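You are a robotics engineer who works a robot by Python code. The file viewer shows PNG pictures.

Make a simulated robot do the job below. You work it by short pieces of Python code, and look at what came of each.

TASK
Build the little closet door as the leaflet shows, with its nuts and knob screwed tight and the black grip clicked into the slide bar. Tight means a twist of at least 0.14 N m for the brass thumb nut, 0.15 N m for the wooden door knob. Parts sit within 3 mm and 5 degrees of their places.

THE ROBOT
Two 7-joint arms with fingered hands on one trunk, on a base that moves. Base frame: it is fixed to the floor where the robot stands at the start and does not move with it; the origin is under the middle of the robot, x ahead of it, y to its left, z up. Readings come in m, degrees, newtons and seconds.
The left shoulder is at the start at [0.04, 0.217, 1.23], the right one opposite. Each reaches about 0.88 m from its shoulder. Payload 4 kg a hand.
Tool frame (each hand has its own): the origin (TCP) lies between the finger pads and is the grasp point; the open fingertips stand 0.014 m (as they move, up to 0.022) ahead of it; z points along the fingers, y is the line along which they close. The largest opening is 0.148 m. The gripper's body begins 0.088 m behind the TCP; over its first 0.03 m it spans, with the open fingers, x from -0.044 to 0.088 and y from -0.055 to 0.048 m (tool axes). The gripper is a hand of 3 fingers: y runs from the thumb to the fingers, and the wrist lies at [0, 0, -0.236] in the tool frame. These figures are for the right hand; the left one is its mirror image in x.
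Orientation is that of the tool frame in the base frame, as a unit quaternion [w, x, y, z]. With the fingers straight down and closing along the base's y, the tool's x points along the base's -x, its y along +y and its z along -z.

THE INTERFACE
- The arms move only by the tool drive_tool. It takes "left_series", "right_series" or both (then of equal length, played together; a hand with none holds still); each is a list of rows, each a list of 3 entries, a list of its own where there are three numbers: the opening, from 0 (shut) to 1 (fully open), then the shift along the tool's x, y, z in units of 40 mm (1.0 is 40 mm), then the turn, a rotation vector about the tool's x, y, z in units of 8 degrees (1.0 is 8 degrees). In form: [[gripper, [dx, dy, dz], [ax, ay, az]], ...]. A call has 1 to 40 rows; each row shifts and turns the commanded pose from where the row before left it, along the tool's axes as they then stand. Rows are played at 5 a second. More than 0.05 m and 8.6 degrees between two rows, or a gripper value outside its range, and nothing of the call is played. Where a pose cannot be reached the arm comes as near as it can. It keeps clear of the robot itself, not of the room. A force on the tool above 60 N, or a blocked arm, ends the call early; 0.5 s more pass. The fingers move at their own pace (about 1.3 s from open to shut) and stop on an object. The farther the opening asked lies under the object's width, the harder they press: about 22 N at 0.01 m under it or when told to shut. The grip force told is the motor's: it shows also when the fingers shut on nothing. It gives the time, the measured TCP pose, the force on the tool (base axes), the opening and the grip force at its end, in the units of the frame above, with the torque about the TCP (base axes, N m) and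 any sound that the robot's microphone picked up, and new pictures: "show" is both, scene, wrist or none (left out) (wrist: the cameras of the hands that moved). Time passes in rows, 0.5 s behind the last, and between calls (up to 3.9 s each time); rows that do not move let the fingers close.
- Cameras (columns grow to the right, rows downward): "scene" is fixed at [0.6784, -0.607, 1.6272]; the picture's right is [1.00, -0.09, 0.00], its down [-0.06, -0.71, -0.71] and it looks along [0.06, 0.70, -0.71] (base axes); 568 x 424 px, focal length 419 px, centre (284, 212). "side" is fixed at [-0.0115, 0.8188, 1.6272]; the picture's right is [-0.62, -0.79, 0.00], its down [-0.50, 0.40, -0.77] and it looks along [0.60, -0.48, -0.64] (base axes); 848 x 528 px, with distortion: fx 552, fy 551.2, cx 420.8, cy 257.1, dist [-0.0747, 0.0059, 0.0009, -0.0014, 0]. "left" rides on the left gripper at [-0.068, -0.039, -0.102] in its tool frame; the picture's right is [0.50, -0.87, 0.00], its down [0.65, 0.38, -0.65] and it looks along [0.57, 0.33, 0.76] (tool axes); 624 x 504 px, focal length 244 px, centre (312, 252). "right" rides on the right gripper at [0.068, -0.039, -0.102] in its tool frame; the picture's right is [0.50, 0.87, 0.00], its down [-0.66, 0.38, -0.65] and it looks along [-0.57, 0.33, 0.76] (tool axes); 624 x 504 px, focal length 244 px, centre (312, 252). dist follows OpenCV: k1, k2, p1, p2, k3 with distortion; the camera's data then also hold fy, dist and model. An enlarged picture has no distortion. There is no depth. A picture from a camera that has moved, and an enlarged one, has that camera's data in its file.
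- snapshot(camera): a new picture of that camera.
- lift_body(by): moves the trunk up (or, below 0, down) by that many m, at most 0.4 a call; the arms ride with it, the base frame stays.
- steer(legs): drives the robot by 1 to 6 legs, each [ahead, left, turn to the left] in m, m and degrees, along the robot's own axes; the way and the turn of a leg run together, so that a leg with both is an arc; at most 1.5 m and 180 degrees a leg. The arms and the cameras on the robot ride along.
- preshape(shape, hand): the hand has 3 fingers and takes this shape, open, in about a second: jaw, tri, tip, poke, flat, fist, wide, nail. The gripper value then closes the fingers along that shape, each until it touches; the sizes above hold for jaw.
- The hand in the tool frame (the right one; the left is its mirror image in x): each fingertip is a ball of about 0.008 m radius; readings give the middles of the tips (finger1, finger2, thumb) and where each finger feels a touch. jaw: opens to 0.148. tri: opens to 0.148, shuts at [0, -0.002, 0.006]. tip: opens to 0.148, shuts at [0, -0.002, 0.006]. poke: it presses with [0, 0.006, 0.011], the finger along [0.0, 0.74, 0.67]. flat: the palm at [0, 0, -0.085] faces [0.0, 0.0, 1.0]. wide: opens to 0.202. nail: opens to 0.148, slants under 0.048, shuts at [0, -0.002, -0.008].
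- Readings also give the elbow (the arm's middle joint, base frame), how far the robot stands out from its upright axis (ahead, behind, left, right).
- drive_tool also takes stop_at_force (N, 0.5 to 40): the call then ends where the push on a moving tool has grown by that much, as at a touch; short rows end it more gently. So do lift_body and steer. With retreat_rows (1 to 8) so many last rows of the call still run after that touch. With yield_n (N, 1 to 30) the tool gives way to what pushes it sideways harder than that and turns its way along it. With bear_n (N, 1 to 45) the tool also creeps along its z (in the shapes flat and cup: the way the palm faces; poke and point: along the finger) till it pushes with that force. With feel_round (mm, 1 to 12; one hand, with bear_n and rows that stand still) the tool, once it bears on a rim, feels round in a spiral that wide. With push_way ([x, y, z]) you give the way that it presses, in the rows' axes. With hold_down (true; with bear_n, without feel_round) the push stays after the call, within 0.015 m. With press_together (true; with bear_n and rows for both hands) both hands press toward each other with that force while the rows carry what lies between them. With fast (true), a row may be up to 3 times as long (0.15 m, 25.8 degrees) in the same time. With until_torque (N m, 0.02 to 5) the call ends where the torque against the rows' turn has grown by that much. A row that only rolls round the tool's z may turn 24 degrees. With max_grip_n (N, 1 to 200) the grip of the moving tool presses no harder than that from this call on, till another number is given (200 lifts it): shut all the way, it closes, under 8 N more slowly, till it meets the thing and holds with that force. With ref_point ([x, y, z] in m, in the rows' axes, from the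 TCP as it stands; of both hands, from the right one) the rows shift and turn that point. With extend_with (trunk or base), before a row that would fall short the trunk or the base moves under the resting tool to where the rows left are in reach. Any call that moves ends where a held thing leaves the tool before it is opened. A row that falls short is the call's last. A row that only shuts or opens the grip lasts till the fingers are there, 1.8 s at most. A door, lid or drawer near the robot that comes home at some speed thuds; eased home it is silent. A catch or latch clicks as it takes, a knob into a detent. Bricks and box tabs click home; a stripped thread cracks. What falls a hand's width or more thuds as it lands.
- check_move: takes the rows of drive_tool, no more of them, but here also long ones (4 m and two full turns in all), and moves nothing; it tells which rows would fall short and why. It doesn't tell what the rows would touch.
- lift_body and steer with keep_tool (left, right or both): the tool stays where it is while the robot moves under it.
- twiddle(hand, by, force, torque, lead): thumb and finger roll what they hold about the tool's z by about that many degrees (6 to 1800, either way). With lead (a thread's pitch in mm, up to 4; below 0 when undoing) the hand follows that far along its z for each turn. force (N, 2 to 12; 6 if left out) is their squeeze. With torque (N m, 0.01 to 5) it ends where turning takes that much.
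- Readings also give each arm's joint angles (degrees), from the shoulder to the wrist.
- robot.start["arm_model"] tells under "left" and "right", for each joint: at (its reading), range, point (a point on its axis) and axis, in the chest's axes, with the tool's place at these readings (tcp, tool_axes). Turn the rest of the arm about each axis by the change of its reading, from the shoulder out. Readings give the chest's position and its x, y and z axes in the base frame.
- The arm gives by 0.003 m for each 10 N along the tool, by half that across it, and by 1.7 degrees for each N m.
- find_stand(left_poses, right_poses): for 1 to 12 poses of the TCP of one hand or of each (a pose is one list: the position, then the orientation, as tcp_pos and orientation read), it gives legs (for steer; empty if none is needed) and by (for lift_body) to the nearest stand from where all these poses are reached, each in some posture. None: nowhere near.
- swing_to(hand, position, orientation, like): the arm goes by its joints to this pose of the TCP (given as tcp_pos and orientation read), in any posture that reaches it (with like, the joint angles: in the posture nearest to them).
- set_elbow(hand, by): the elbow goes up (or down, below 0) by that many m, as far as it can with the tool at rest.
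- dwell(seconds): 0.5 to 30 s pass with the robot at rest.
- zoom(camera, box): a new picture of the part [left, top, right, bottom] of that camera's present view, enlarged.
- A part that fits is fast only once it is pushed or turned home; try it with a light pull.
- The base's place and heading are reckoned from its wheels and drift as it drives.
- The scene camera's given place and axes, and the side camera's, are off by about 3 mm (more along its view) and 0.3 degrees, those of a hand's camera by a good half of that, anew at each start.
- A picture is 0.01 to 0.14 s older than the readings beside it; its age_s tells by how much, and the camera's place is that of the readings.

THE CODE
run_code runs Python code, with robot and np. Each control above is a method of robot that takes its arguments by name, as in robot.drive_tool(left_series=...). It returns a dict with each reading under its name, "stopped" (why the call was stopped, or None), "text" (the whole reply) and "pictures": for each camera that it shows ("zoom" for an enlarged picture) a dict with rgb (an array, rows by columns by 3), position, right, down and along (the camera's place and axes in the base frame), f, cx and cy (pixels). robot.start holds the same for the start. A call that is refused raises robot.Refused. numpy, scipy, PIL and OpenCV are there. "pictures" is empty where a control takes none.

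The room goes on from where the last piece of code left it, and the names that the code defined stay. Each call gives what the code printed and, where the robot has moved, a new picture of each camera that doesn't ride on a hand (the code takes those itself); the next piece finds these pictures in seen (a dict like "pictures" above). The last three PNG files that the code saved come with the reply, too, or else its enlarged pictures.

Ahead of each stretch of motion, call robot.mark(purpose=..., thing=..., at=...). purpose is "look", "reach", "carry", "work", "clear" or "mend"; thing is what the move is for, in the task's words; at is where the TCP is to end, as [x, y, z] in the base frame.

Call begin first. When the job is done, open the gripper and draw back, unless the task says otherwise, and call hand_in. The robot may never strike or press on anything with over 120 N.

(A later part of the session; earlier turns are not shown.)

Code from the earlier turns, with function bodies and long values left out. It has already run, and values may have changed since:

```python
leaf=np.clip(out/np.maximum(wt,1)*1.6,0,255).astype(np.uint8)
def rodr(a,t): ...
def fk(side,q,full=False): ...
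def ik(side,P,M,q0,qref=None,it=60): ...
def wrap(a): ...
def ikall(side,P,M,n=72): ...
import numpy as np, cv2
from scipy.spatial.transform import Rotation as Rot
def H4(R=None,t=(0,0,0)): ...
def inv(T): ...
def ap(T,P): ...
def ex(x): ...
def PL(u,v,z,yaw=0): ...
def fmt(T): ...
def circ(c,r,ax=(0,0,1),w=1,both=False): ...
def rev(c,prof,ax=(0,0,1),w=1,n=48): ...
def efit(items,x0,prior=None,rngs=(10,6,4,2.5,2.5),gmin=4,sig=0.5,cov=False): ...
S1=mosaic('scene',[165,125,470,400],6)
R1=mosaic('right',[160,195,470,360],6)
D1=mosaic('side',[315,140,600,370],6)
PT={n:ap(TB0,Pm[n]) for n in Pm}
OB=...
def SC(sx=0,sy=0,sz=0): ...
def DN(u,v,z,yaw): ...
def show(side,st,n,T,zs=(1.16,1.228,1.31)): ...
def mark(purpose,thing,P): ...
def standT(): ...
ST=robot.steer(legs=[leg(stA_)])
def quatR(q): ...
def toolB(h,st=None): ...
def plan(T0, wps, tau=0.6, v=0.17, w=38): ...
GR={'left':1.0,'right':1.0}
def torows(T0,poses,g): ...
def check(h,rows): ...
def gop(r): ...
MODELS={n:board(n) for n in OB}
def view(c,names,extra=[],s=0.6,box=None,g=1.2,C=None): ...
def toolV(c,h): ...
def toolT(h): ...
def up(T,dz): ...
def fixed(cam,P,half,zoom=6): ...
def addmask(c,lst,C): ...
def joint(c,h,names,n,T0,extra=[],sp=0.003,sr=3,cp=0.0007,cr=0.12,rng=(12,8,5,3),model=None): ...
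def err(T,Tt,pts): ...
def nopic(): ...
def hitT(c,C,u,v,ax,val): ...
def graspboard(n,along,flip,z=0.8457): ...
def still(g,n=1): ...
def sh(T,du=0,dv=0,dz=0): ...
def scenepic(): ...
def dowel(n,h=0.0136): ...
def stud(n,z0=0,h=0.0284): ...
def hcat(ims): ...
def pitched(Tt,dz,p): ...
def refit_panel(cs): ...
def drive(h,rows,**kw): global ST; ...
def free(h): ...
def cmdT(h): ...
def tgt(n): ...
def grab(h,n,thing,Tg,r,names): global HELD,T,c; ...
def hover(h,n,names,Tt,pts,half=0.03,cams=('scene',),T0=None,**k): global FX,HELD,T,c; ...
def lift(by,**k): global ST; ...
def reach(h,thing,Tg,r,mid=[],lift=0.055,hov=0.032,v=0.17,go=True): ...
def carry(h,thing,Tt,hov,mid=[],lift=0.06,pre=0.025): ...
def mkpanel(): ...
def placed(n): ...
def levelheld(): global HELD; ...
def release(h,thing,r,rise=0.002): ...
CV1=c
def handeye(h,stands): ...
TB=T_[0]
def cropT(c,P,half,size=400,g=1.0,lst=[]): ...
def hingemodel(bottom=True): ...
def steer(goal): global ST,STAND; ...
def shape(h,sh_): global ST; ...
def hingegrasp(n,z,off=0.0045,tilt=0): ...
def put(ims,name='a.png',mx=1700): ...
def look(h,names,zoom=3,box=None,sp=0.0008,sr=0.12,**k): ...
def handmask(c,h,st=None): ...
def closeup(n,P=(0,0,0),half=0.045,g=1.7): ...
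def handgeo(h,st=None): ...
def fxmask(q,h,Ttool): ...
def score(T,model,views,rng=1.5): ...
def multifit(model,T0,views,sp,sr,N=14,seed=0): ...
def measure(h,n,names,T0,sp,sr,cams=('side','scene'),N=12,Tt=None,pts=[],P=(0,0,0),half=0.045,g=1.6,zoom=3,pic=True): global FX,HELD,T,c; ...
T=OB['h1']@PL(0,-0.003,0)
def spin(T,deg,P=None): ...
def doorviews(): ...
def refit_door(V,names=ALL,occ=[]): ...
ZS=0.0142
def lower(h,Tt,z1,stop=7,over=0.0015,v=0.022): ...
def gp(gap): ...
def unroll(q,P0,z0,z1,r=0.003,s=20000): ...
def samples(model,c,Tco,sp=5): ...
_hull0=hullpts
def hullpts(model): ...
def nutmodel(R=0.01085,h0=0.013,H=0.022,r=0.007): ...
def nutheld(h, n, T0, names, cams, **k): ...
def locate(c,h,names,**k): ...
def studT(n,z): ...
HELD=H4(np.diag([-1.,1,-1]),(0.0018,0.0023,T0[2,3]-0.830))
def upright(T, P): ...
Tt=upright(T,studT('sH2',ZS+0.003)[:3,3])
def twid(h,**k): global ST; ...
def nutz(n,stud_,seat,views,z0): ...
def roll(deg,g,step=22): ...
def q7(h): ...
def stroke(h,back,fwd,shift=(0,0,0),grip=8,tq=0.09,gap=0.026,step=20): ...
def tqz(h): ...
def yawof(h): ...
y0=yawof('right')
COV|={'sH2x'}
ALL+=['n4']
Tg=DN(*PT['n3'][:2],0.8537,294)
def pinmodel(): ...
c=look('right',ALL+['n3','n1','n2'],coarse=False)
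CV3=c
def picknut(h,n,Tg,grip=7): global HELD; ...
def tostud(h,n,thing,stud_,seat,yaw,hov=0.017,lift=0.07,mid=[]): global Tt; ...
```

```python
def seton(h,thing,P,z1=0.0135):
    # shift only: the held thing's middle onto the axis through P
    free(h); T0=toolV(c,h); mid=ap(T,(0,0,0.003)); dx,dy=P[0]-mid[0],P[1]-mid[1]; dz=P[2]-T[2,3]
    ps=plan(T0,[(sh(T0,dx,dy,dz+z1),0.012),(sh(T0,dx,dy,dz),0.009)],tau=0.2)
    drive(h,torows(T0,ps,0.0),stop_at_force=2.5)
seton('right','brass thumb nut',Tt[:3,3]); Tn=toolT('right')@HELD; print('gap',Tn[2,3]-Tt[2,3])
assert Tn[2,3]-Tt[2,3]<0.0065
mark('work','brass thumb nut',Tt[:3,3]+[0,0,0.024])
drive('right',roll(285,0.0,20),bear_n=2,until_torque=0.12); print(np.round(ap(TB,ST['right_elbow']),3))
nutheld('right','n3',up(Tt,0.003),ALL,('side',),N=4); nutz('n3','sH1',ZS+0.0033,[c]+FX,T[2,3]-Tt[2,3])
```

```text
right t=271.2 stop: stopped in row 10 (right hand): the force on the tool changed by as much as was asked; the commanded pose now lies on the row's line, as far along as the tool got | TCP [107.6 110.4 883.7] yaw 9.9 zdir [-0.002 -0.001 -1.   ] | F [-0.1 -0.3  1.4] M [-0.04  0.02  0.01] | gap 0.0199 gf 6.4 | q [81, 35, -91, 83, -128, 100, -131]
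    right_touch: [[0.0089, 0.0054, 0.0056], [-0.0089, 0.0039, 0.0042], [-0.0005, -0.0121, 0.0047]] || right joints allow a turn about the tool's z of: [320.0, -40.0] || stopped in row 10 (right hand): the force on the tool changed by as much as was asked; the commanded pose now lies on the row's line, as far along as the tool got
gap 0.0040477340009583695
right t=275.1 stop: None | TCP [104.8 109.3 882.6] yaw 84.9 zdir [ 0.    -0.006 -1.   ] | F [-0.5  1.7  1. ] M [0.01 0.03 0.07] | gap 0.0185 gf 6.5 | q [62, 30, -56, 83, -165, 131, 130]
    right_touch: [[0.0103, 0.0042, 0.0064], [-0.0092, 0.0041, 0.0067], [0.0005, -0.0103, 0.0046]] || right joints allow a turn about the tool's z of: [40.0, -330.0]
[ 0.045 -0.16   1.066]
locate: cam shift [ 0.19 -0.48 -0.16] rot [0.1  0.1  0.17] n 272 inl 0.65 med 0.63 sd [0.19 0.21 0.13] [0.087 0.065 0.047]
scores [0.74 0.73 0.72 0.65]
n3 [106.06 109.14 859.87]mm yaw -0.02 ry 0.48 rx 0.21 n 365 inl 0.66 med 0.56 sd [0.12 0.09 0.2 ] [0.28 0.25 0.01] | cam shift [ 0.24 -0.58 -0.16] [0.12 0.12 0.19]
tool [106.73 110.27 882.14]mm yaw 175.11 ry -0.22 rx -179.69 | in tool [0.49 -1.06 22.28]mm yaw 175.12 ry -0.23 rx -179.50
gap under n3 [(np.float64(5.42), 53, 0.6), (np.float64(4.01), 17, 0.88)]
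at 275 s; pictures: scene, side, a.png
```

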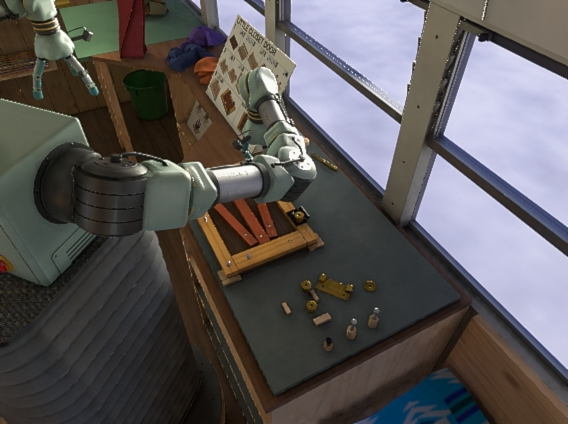

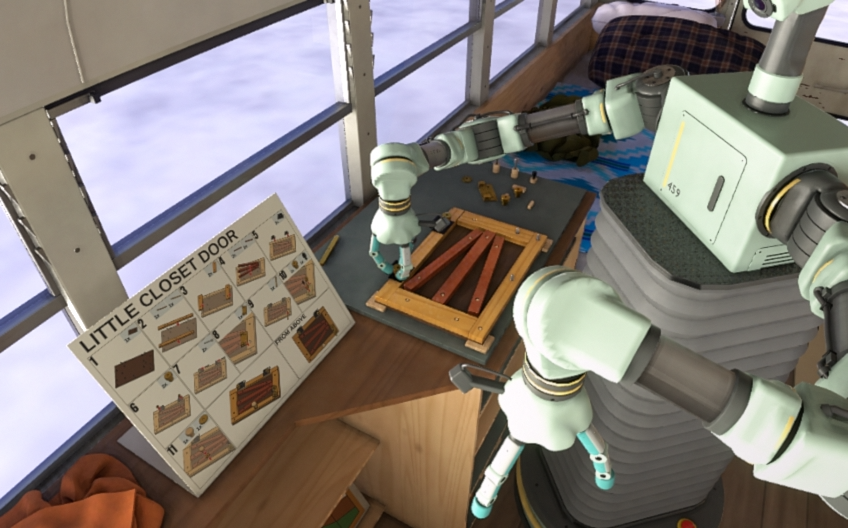

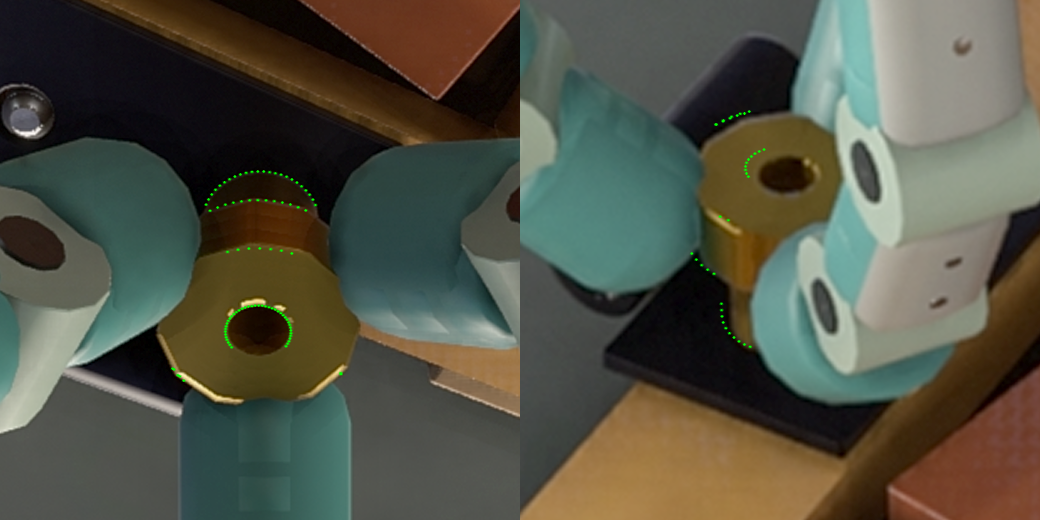

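```python
def brief(h,r=None):
    r=r or ST; T=TB@toolB(h,r)
    s_=(r['stopped'] or '')[:70]
    print(h[0],'t=%.0f'%r['time'],s_,'| TCP',np.round(T[:3,3]*1000,1),'yaw %.1f'%np.degrees(np.arctan2(T[1,1],T[0,1])),'z',np.round(T[:2,2],2),'| F',np.round(TB[:3,:3]@r[h+'_ft_force'],1),'M',np.round(TB[:3,:3]@r[h+'_torque'],2),'| gap',r[h+'_finger_gap'],'gf',r[h+'_grasp_force'],'| q',np.round(r[h+'_joint angles']).astype(int).tolist())
    skip=('time','left_','right_','trunk travel','robot x','stands out','chest ','right joints','left joints','stopped in')
    ex_=[l for l in r['text'].split('\n') if l and (not l.startswith(skip) or (l.startswith(h+'_touch') and VERB))]
    if ex_: print('   ',' || '.join(ex_))
VERB=False
back=292; tot=285
for i in range(6):
    a,st_=stroke('right',back,258,shift=(-0.0006*(i==0),0,-0.0007*(i<4)),step=20 if tot<950 else 14); tot+=a; back=258
    if st_: break
print('total',tot)
nutheld('right','n3',up(Tt,0.0),ALL,('side','scene'),N=0); nutz('n3','sH1',ZS+0.0033,[c]+FX,0.0)
```

```text
r t=280  | TCP [106.5 108.4 880.7] yaw 16.8 z [ 0.   -0.01] | F [-0.6 -0.6 -0.2] M [0.   0.03 0.  ] | gap 0.0163 gf 5.6 | q [91, 33, -109, 83, -112, 86, -132]
r t=283  | TCP [107.  108.2 880.6] yaw 118.7 z [ 0. -0.] | F [-1.4 -2.2  0.2] M [-0.02  0.01  0.05] | gap 0.0153 gf 7.9 | q [73, 34, -76, 83, -142, 113, 112]
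turned 258 elbow [ 0.062 -0.172  1.114]
r t=288  | TCP [105.3 109.5 880.9] yaw 16.8 z [-0.   -0.01] | F [-0.5  0.8 -0.7] M [0.01 0.01 0.02] | gap 0.017 gf 5.4 | q [92, 33, -110, 83, -111, 85, -132]
r t=292  | TCP [105.5 109.2 879.8] yaw 118.6 z [-0. -0.] | F [-1.4 -0.   0.2] M [-0.04  0.03  0.03] | gap 0.0163 gf 7.7 | q [72, 34, -76, 83, -142, 112, 112]
turned 258 elbow [ 0.062 -0.172  1.116]
r t=297  | TCP [105.4 109.6 878.5] yaw 16.8 z [ 0.   -0.01] | F [ 1.1  0.4 -0.2] M [-0.01 -0.04 -0.01] | gap 0.0163 gf 5.6 | q [92, 33, -111, 83, -110, 84, -131]
r t=300  | TCP [105.1 109.7 878.3] yaw 118.5 z [ 0.   -0.01] | F [-1.1  1.9  0.4] M [ 0.02 -0.02  0.01] | gap 0.0163 gf 5.7 | q [72, 34, -76, 83, -142, 113, 112]
turned 258 elbow [ 0.062 -0.17   1.113]
r t=305  | TCP [105.3 109.3 878.3] yaw 16.8 z [-0.   -0.01] | F [0.3 0.7 0.2] M [0.01 0.02 0.02] | gap 0.0167 gf 5.6 | q [92, 33, -111, 83, -109, 84, -131]
r t=310  | TCP [106.1 107.7 879.3] yaw 118.9 z [-0.01 -0.01] | F [-0.6 -0.2 -0.2] M [-0.01  0.    0.03] | gap 0.0177 gf 5.6 | q [73, 34, -76, 82, -141, 112, 112]
turned 258 elbow [ 0.062 -0.171  1.118]
r t=315  | TCP [105.4 109.5 877.2] yaw 16.8 z [-0.   -0.01] | F [0.4 0.8 0. ] M [-0.01  0.02  0.  ] | gap 0.0171 gf 7.0 | q [92, 33, -112, 83, -109, 84, -131]
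r t=319 stopped in row 20 (right hand): the torque grew by the amount asked; t | TCP [106.1 109.3 877.7] yaw 121.4 z [ 0.   -0.01] | F [ 1.8 -1.   0.2] M [0.   0.   0.07] | gap 0.0165 gf 8.1 | q [73, 34, -78, 82, -141, 111, 110]
turned 255 elbow [ 0.066 -0.169  1.121]
total 1572.747866790332
locate: cam shift [-0.9   0.17  0.07] rot [-0.06 -0.02  0.18] n 456 inl 0.74 med 0.49 sd [0.1  0.13 0.09] [0.058 0.038 0.021]
n3 [104.65 109.36 856.05]mm yaw -0.02 ry 0.16 rx -0.42 n 544 inl 0.75 med 0.48 sd [0.1  0.09 0.1 ] [0.24 0.3  0.01] | cam shift [-0.95  0.16  0.1 ] [-0.06 -0.04  0.17]
tool [105.09 110.09 878.25]mm yaw -148.58 ry -0.39 rx -179.44 | in tool [0.60 -0.18 22.21]mm yaw -148.56 ry -0.12 rx -179.74
numpy/_core/fromnumeric.py:3860: RuntimeWarning: Mean of empty slice.
  return _methods._mean(a, axis=axis, dtype=dtype,
numpy/_core/_methods.py:144: RuntimeWarning: invalid value encountered in scalar divide
  ret = ret.dtype.type(ret / rcount)
gap under n3 [(np.float64(0.07), 60, 0.8), (np.float64(0.1), 27, 0.78), (np.float64(0.0), 0, nan)]
at 319 s; pictures: scene, side, a.png
```

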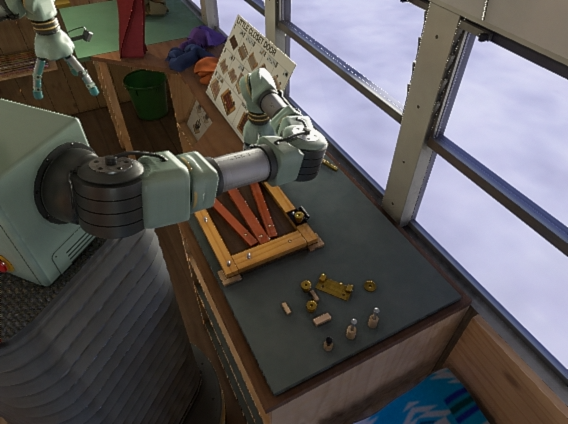

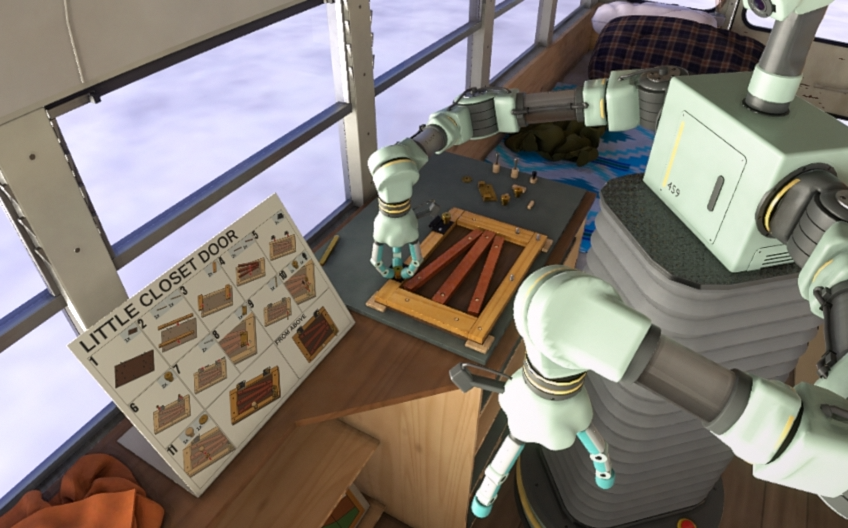

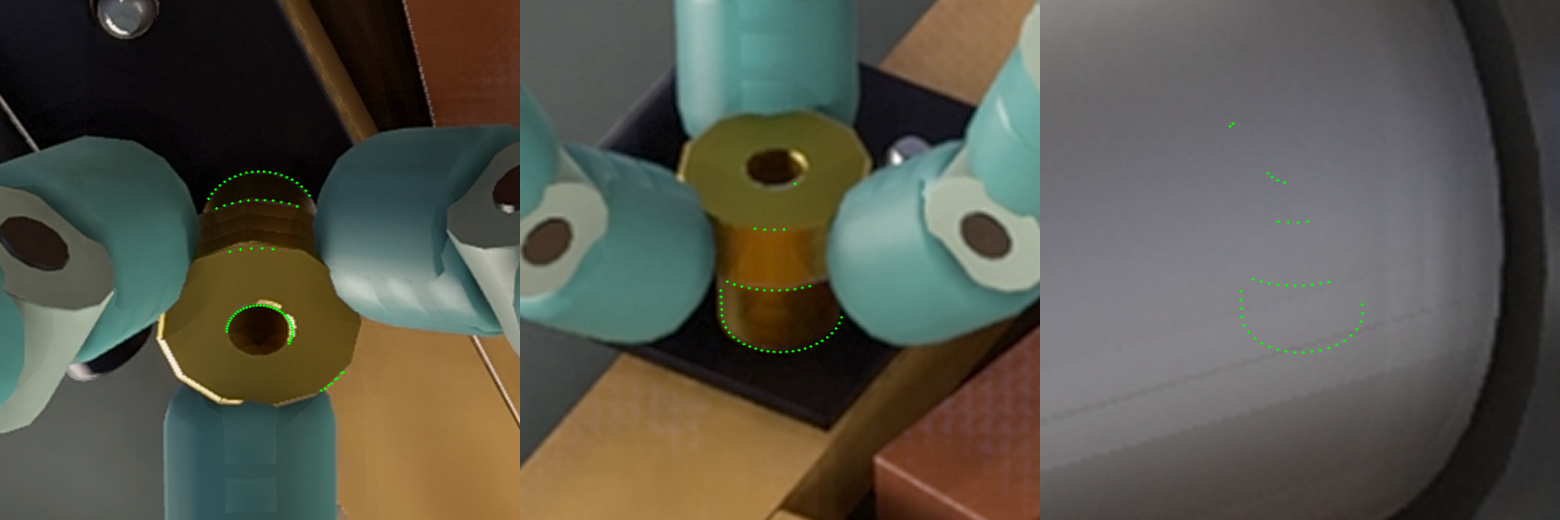

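```python
def tighten(h,goal=0.24,n=14):
    y0=yawof(h); t0=-tqz(h)
    drive(h,still(0.0,2),max_grip_n=200); t1=-tqz(h); t=max(0,(t0+t1)/2)
    drive(h,[[0.0,[0,0,0],[0,0,3/8]]]*n,until_torque=round(max(0.04,goal-t),3)); print('torque',round(t0,2),round(t1,2),'->',round(-tqz(h),3),'turned %.0f'%wrap(y0-yawof(h)))
tighten('right')
# the hinge pin and the grip, from earlier pictures
PT['pin1']=np.array([0.1095,-0.4249,0.8857]); PT['pin2']=np.array([0.0549,-0.4251,0.8857]); PT['grip']=np.array([-0.0002,-0.4247,0.8614])
put([cropT(q,PT['pin1']-[0,0,0.025],0.035,420,1.4) for q in (S1,D1,CV1,CV3)])
put(leaf[660:1160,460:880],'b.png')
```

```text
r t=320  | TCP [106.6 109.2 878.2] yaw 121.5 z [ 0.   -0.01] | F [ 3.1 -0.4  0.2] M [-0.01  0.05  0.11] | gap 0.017 gf 21.7 | q [73, 34, -78, 82, -140, 111, 110]
r t=324  | TCP [104.1 109.1 878.2] yaw 79.8 z [-0.   -0.01] | F [-3.6 -2.5  0.1] M [-0.   -0.05  0.19] | gap 0.0161 gf 22.0 | q [69, 33, -71, 83, -148, 118, 148]
torque 0.07 0.11 -> 0.189 turned 42
at 324 s; pictures: scene, side, a.png, b.png
```

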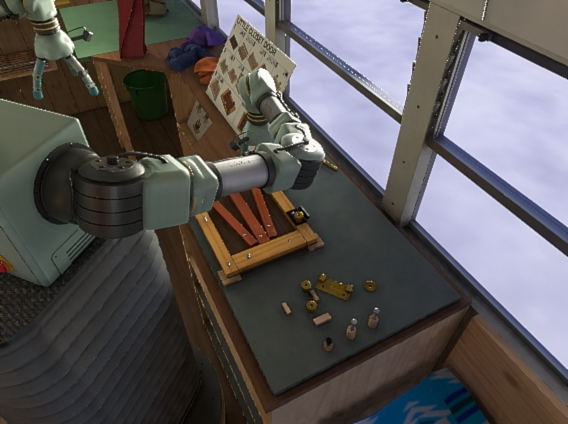

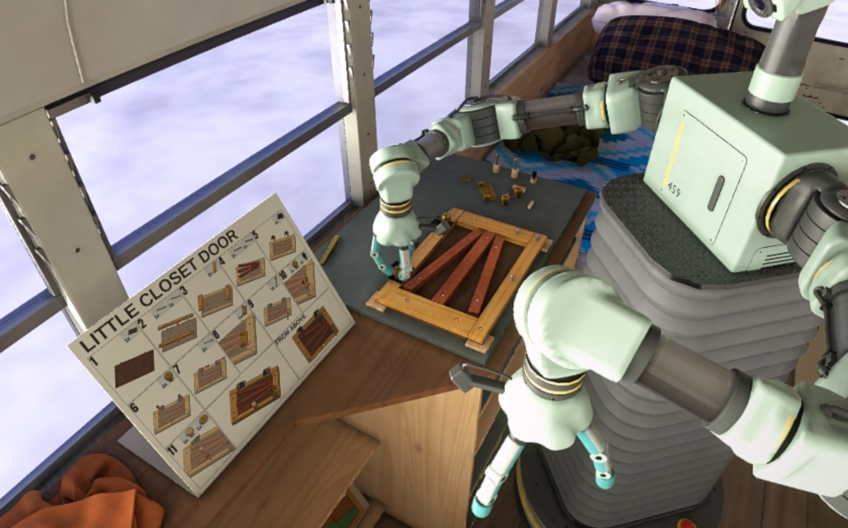

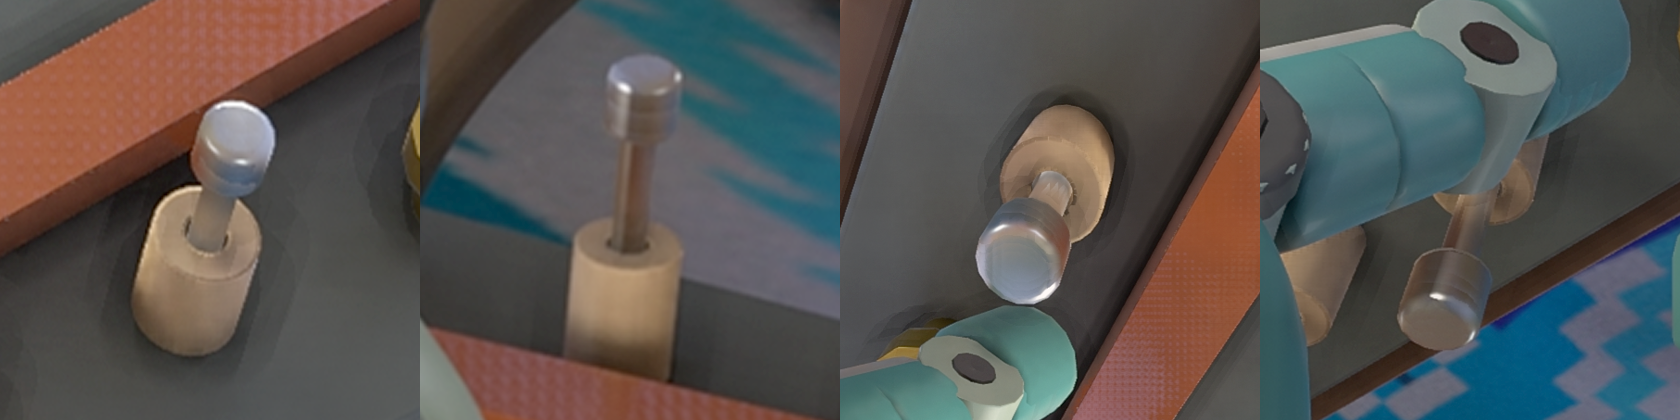

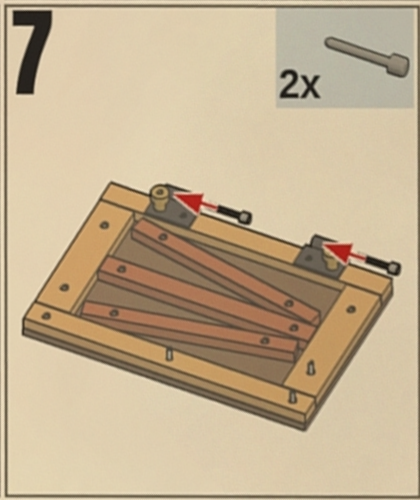

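```python
def tqmean(h,n=3):
    global ST
    v=[-tqz(h)]
    for i in range(n): ST=robot.dwell(seconds=0.5); v.append(-tqz(h))
    print('torque samples',np.round(v,3)); return np.mean(v)
m_=tqmean('right',2)
if m_<0.21:
    drive('right',[[0.0,[0,0,0],[0,0,2.5/8]]]*6,until_torque=0.06); tqmean('right',2)
print(ST['right_fingertips']); nopic()
```

```text
torque samples [0.189 0.25  0.21 ]
[[0.0132, 0.007, 0.0045], [-0.0143, 0.0087, 0.0062], [-0.0006, -0.0136, 0.004]]
at 325 s; pictures: scene, side, z.png
```

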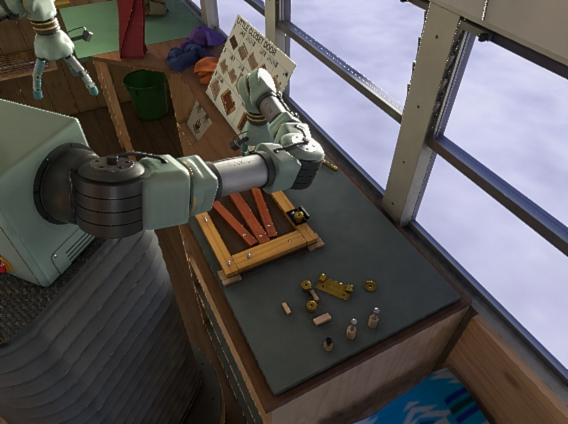

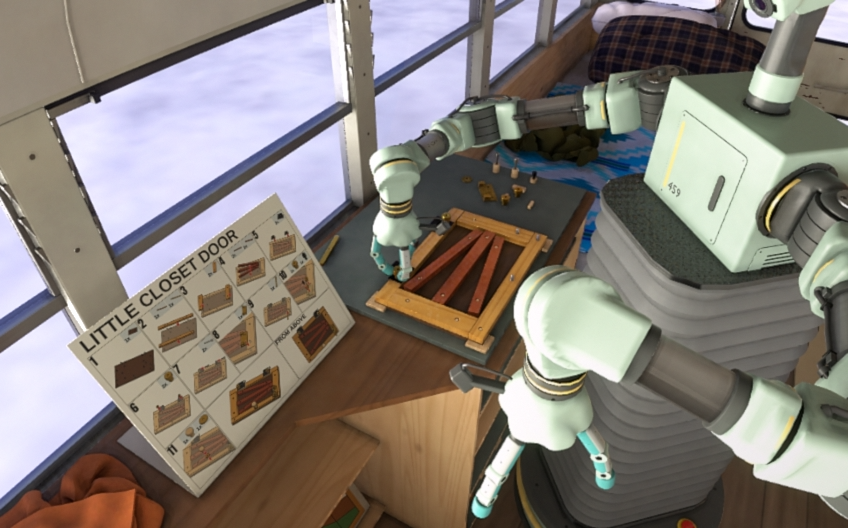

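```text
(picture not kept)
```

```python
OB['n3']=studT('sH1',ZS+0.0033); COV|={'sH1x'}; mkpanel(); ALL+=['n3']
def pinmodel(L=0.056,hl=0.012):
    head=rev((0,0,0),[(0.0051,-hl),(0.006,-hl+0.0009),(0.006,-0.0009),(0.0051,0)])
    return [head,('hid',rev((0,0,0),[(0.003,-hl),(0.003,-L+0.002),(0.0015,-L)]),[_hull0([head])])]
def pinstand(hl=0.012):
    head=rev((0,0,0),[(0.0051,-hl),(0.006,-hl+0.0009),(0.006,-0.0009),(0.0051,0)])
    return [head,('hid',rev((0,0,0),[(0.003,-hl),(0.003,-0.0305)]),[_hull0([head])])]
for n in ('pin1','pin2'):
    B=PL(*PT[n])
    x_,info=efit([(q,pinstand(),(lambda x,q=q: inv(q['C'])@B@ex(np.r_[x[:5],0])@SC(x[5],x[5],x[6]))) for q in (S1,D1,R1,CV1) if not (q is R1)],np.zeros(7),lambda x:x/np.array([.002,.002,.002,.05,.05,.1,.2]),(6,4,2.5,2.5))
    OB[n]=B@ex(np.r_[x_[:5],0]); MODELS[n]=pinstand(); print(n,fmt(OB[n]),12*(1+x_[5:]),info['inl'])
def level(P,az,pitch=0):
    z=np.array([np.cos(np.radians(az))*np.cos(np.radians(pitch)),np.sin(np.radians(az))*np.cos(np.radians(pitch)),-np.sin(np.radians(pitch))]); x=np.cross([0,0,-1.],z); x/=np.linalg.norm(x)
    return H4(np.stack([x,np.cross(z,x),z],1),P)
st2=standT(); print(st2)
for az in (80,90):
  for n in ('pin1','pin2'):
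    Tq=level(PT[n]-[0,0.007,0.011],az,3); Tc=inv(PL(st2[0],st2[1],1.202,st2[2])@PL(0.0068,0,0))@Tq
    ss=[s for s in ikall('right',Tc[:3,3],Tc[:3,:3],24) if min(s[1])>5]
    print(az,n,[(np.round(s[0]).astype(int).tolist(),round(float(s[2][2]),2)) for s in ss if s[0][5]>0][:6])
def tiltT(T,axis,deg,about=None):
    R=H4(rodr(np.array(axis,float),np.radians(deg))); P=T[:3,3] if about is None else np.array(about); return PL(*P)@R@PL(*-P)@T
for v_ in (0.035,-0.15): show('right',st2,'ins',tiltT(DN(0.1275,v_,0.866,90),(0,1,0),20),zs=(1.202,))
put([cropT(q,PT['pin1']-[0,0,0.02],0.03,330,1.4,[(MODELS['pin1'],OB['pin1'])]) for q in (S1,D1,CV1,CV3)])
```

```text
pin1 [109.55 -425.60 886.55]mm yaw 0.00 ry -0.19 rx -0.22 [11.7916 12.9231] 0.69
pin2 [55.02 -425.46 886.20]mm yaw -0.01 ry 0.94 rx -0.64 [11.9131 12.8909] 0.68
[-0.4581 -0.0993 41.1956]
80 pin1 [([-3, 73, -92, 29, -5, 155, 149], -0.14), ([-13, 72, -67, 29, -12, 146, 159], -0.14), ([-22, 70, -44, 29, -20, 140, 166], -0.14), ([158, 110, 136, 29, -20, 140, 166], -0.14)]
80 pin2 [([-47, 52, 32, 50, -58, 122, -165], -0.16), ([-42, 47, 42, 50, -73, 126, -161], -0.19), ([138, 133, -138, 50, -73, 126, -161], -0.19), ([-36, 44, 52, 50, -89, 133, -159], -0.21), ([144, 136, -128, 50, -89, 133, -159], -0.21), ([-30, 41, 62, 50, -107, 142, -161], -0.23)]
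90 pin1 []
90 pin2 [([-20, 74, -62, 34, -31, 157, 142], -0.12), ([160, 106, 118, 34, -31, 157, 142], -0.12), ([-29, 71, -38, 34, -37, 150, 152], -0.13), ([-34, 68, -19, 34, -46, 147, 161], -0.14), ([-36, 64, -2, 34, -58, 145, 167], -0.15)]
ins 51 [77, 40, -88, 66, -112, 107, 121]
ins 52 [78, 67, -95, 87, -108, 102, 117]
at 325 s; pictures: a.png
```

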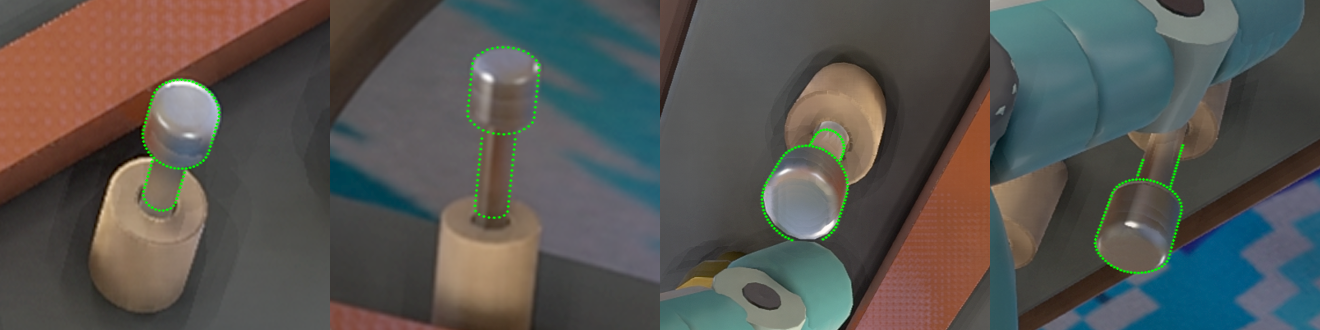

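```python
def allpost(side,st,T,zc,n=36):
    Tc=inv(PL(st[0],st[1],zc,st[2])@PL(0.0068,0,0))@T
    return [s for s in ikall(side,Tc[:3,3],Tc[:3,:3],n) if s[0][5]>0 and s[0][0]<130 and s[0][2]<20]
def show2(side,st,n,T,zc):
    ss=allpost(side,st,T,zc); ss.sort(key=lambda s:-min(s[1]))
    print(n,zc,[(int(min(s[1])),np.round(s[0]).astype(int).tolist(),round(float(s[2][2]+zc),2)) for s in ss[:2]])
for st in (st2,np.array([-0.457,-0.16,38.])):
  print(st)
  for zc in (1.10,1.03):
    for n in ('pin1','pin2'): show2('right',st,n,level(PT[n]-[0,0.007,0.011],80,4),zc)
    for v_ in (0.035,-0.15): show2('right',st,'ins',tiltT(DN(0.1275,v_,0.866,90),(0,1,0),18),zc)
show2('right',st2,'pin2 az0',level(PT['pin2']-[0.007,0,0.011],0,8),1.2)
```

```text
[-0.4581 -0.0993 41.1956]
pin1 1.1 [(17, [22, 95, -112, 58, -1, 140, 155], 1.1), (17, [125, 123, -130, 58, -56, 115, -146], 0.98)]
pin2 1.1 [(23, [30, 100, -123, 71, -2, 136, 147], 1.12), (18, [110, 128, -129, 71, -44, 108, -150], 1.01)]
ins 1.1 [(48, [90, 43, -93, 73, -110, 114, 124], 1.1), (40, [97, 42, -106, 73, -98, 106, 125], 1.13)]
ins 1.1 [(45, [89, 70, -91, 93, -115, 119, 114], 1.1), (32, [71, 69, -66, 93, -128, 131, 108], 1.06)]
pin1 1.03 [(26, [102, 120, -119, 67, -37, 109, -144], 0.98), (24, [110, 122, -117, 67, -46, 110, -139], 0.96)]
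pin2 1.03 [(22, [10, 108, -106, 78, -5, 142, 144], 1.12), (20, [89, 126, -118, 78, -29, 105, -151], 1.02)]
ins 1.03 [(40, [98, 43, -94, 72, -110, 123, 120], 1.07), (39, [105, 42, -107, 72, -98, 114, 122], 1.1)]
ins 1.03 [(33, [102, 69, -95, 92, -116, 130, 109], 1.06), (28, [118, 68, -118, 92, -104, 118, 113], 1.1)]
[-0.457 -0.16  38.   ]
pin1 1.1 [(17, [-41, 103, -51, 75, 13, 126, 155], 1.13), (11, [125, 122, -135, 75, -43, 93, -135], 0.98)]
pin2 1.1 [(25, [-27, 104, -69, 86, 11, 125, 146], 1.15), (18, [-47, 106, -57, 86, 9, 135, 135], 1.14)]
ins 1.1 [(47, [90, 27, -93, 56, -111, 117, 118], 1.1), (42, [94, 27, -104, 56, -99, 110, 120], 1.12)]
ins 1.1 [(47, [90, 57, -93, 86, -112, 116, 119], 1.1), (37, [101, 55, -110, 86, -100, 106, 121], 1.13)]
pin1 1.03 [(27, [98, 117, -119, 83, -25, 89, -138], 1.0), (26, [109, 120, -120, 83, -34, 89, -130], 0.96)]
pin2 1.03 [(28, [-19, 114, -78, 93, 8, 130, 144], 1.14), (24, [83, 122, -116, 93, -17, 86, -148], 1.04)]
ins 1.03 [(42, [101, 26, -104, 54, -100, 118, 116], 1.09), (38, [97, 26, -93, 54, -112, 125, 114], 1.07)]
ins 1.03 [(37, [100, 56, -94, 85, -113, 126, 115], 1.07), (36, [110, 55, -111, 85, -100, 116, 117], 1.1)]
pin2 az0 1.2 [(16, [-24, 84, -75, 124, 63, 148, 93], 1.14)]
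at 325 s; pictures: none, as the robot has not moved
```

```python
KT=PL(0,0,0,-120)   # claw frame -> tool
def chestT():
    return TB@H4(np.linalg.svd(np.array(ST['chest axes']).T)[0]@np.linalg.svd(np.array(ST['chest axes']).T)[2],ST['chest position'])
def clawpick(n,az=80,pitch=4,top=0.0105,ahead=0.0068):
    K=level((0,0,0),az,pitch); K[:3,3]=OB[n][:3,3]-K[:3,:3]@np.array([0,-top,ahead-0.0008]); return K@KT
def best_q(h,T,qref,dz=0):
    Tc=inv(up(chestT(),dz))@T; ss=[s for s in ikall(h,Tc[:3,3],Tc[:3,:3],72) if s[0][5]>0 and min(s[1])>3]
    s=min(ss,key=lambda s: np.sum(((s[0]-qref)/60)**2)*0.15+np.sum(np.exp(-s[1]/15))*4); return s[0]
def jointpath(h,q0,q1,Ta,Tb,pos,n=8):
    out=[]; pos=np.array(pos); s_=np.r_[0,np.cumsum(np.linalg.norm(np.diff(pos,axis=0),axis=1))]; s_/=s_[-1]
    Rc=chestT()[:3,:3]; Ea=Rot.from_matrix(Ta[:3,:3]@(Rc@fk(h,q0)[1]).T).as_rotvec(); Eb=Rot.from_matrix(Tb[:3,:3]@(Rc@fk(h,q1)[1]).T).as_rotvec()
    for t in np.arange(1,n+1)/n:
        M=Rot.from_rotvec(Ea*(1-t)+Eb*t).as_matrix()@Rc@fk(h,q0*(1-t)+q1*t)[1]
        out.append(H4(Rot.from_matrix(M).as_matrix(),[np.interp(t,s_,pos[:,j]) for j in range(3)]))
    out[-1]=Tb; return out
def simulate(h,ps,dz=0,q0=None):
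    q=np.array(ST[h+'_joint angles'] if q0 is None else q0,float); C_=up(chestT(),dz)
    for i,T_ in enumerate(ps):
        Tc=inv(C_)@T_; q,e=ik(h,Tc[:3,3],Tc[:3,:3],q,it=16)
        if i%4==3 or i==len(ps)-1 or e>0.002:
            pts=fk(h,q,True)[2]; print(i,np.round(q).astype(int),'err %.3f'%e,'elbow',np.round(ap(C_,pts[3]),2),'wrist',np.round(ap(C_,pts[5]),2),'tcp',np.round(T_[:3,3],2))
    return q
DZ=0.13
Tg=clawpick('pin1'); Tpre=up(Tg@PL(0,0,-0.032),0.012); Thigh=up(Tpre,DZ)
q0=np.array(ST['right_joint angles']); q1=best_q('right',Thigh,q0); print(q0,q1)
T0=toolT('right'); Tl=up(T0,0.05)
wp=jointpath('right',q0,q1,Tl,Thigh,[Tl[:3,3],(0.12,-0.05,1.0),(0.12,-0.35,1.02),Thigh[:3,3]])
ps=plan(T0,[(Tl,0.08)]+wp,v=0.18,w=38); print(len(ps)); simulate('right',ps)
k=check('right',torows(T0,ps,0.2)); nopic()
```

```text
[  69.2   32.9  -70.6   82.8 -148.   117.6  147.7] [ 122.371   122.6139 -120.6651   54.6894  -62.1356  124.3328   94.002 ]
25
3 [  83   35  -88   83 -129  107  156] err 0.000 elbow [ 0.07 -0.17  1.17] wrist [0.1  0.11 1.15] tcp [0.1  0.11 0.92]
7 [  91   48  -91   89 -120  115  154] err 0.000 elbow [ 0.08 -0.25  1.21] wrist [0.15 0.02 1.21] tcp [0.11 0.01 0.97]
11 [  89   72  -85   95 -107  114  151] err 0.000 elbow [ 0.04 -0.4   1.21] wrist [ 0.19 -0.17  1.23] tcp [ 0.12 -0.13  1.  ]
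15 [ 71  98 -77  90 -75  97 135] err 0.000 elbow [-0.06 -0.52  1.22] wrist [ 0.19 -0.4   1.19] tcp [ 0.12 -0.26  1.01]
19 [ 56 109 -95  74 -31  98  93] err 0.000 elbow [-0.11 -0.55  1.25] wrist [ 0.13 -0.58  1.12] tcp [ 0.12 -0.37  1.02]
23 [  58  103 -131   56  -11  134   50] err 0.000 elbow [-0.09 -0.55  1.22] wrist [ 0.07 -0.69  1.04] tcp [ 0.1  -0.46  1.02]
24 [  60  102 -134   55  -11  137   47] err 0.000 elbow [-0.09 -0.55  1.22] wrist [ 0.06 -0.7   1.04] tcp [ 0.1  -0.46  1.02]
check: every row is in reach
right fingertips at the last pose, as now bent (base frame): [[0.912, -0.203, 1.036], [0.927, -0.2, 1.014], [0.901, -0.207, 1.014]]
at 325 s; pictures: scene, side, z.png
```

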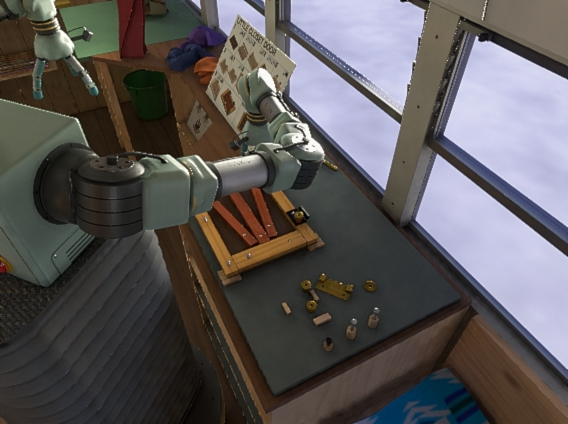

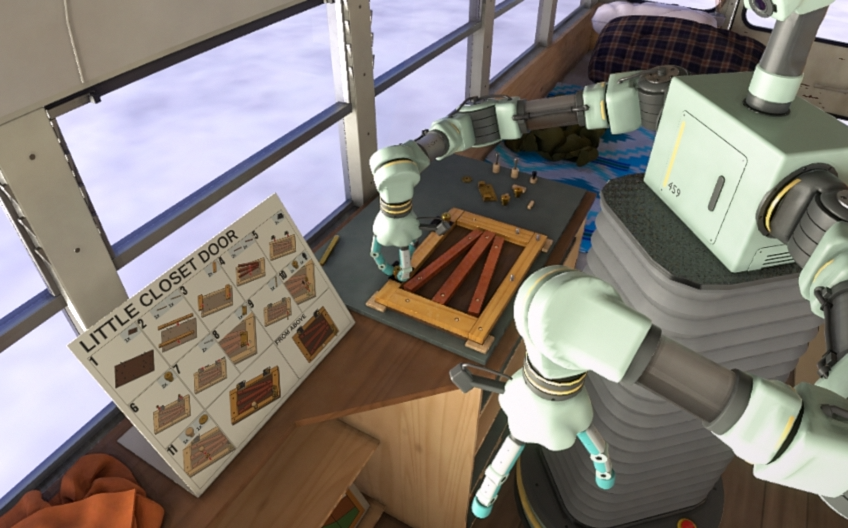

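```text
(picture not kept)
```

```python
mark('clear','brass thumb nut',toolT('right')[:3,3]); drive('right',still(gp(0.030)))
free('right'); T0=cmdT('right'); Tl=up(T0,0.05)
wp=jointpath('right',q0,q1,Tl,Thigh,[Tl[:3,3],(0.12,-0.05,1.0),(0.12,-0.35,1.02),Thigh[:3,3]])
ps=plan(T0,[(Tl,0.08)]+wp,v=0.18,w=38)
mark('reach','hinge pin',Tg[:3,3]); drive('right',torows(T0,ps,gop(0.023))); print(np.round(ap(TB,ST['right_elbow']),3),fmt(inv(Thigh)@toolT('right')))
lift(-DZ)
MODELS['hold1']=MODELS['hold2']=[rev((0,0,0),[(0.009,0),(0.009,0.025)]),circ((0,0,0.025),0.009,w=0.5)]
OB['hold1']=PL(0.1096,-0.4254,0.830); OB['hold2']=PL(0.0548,-0.4254,0.830)
NEAR=['n1','n2','pin2','hold1','hold2']
c=look('right',ALL+NEAR+['pin1']); print(fmt(inv(Tg)@toolV(c,'right')))
put([view(c,ALL+NEAR+['pin1'],s=0.55,g=1.3)])
```

```text
r t=327  | TCP [101.1 110.9 878.8] yaw 80.6 z [-0.   -0.01] | F [-0.1 -0.2  0.6] M [-0.02 -0.04 -0.03] | gap 0.0292 gf 0.1 | q [69, 33, -71, 83, -148, 118, 147]
r t=333  | TCP [  95.8 -466.9 1014.8] yaw -9.3 z [0.2  0.98] | F [-0.4  0.8  0. ] M [-0.01 -0.01  0.02] | gap 0.0284 gf 0.2 | q [78, 108, -138, 57, -16, 128, 59]
[-0.13  -0.568  1.205] [-0.52 -7.60 -3.31]mm yaw -0.11 ry -0.13 rx -1.39
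r t=335  | TCP [  94.7 -466.7  889.1] yaw -9.3 z [0.2  0.98] | F [ 0.3 -0.6  0.5] M [-0.   -0.01 -0.03] | gap 0.0284 gf 0.0 | q [78, 108, -138, 57, -16, 128, 59]
[0.2588, -0.0886, 1.0794] [-0.249, 0.256]
locate: cam shift [ 1.37  0.42 -0.07] rot [0.03 0.05 0.1 ] n 1165 inl 0.77 med 0.51 sd [0.05 0.04 0.09] [0.009 0.021 0.021]
[10.84 -1.02 -35.98]mm yaw -0.00 ry -0.13 rx -1.23
at 335 s; pictures: scene, side, a.png
```

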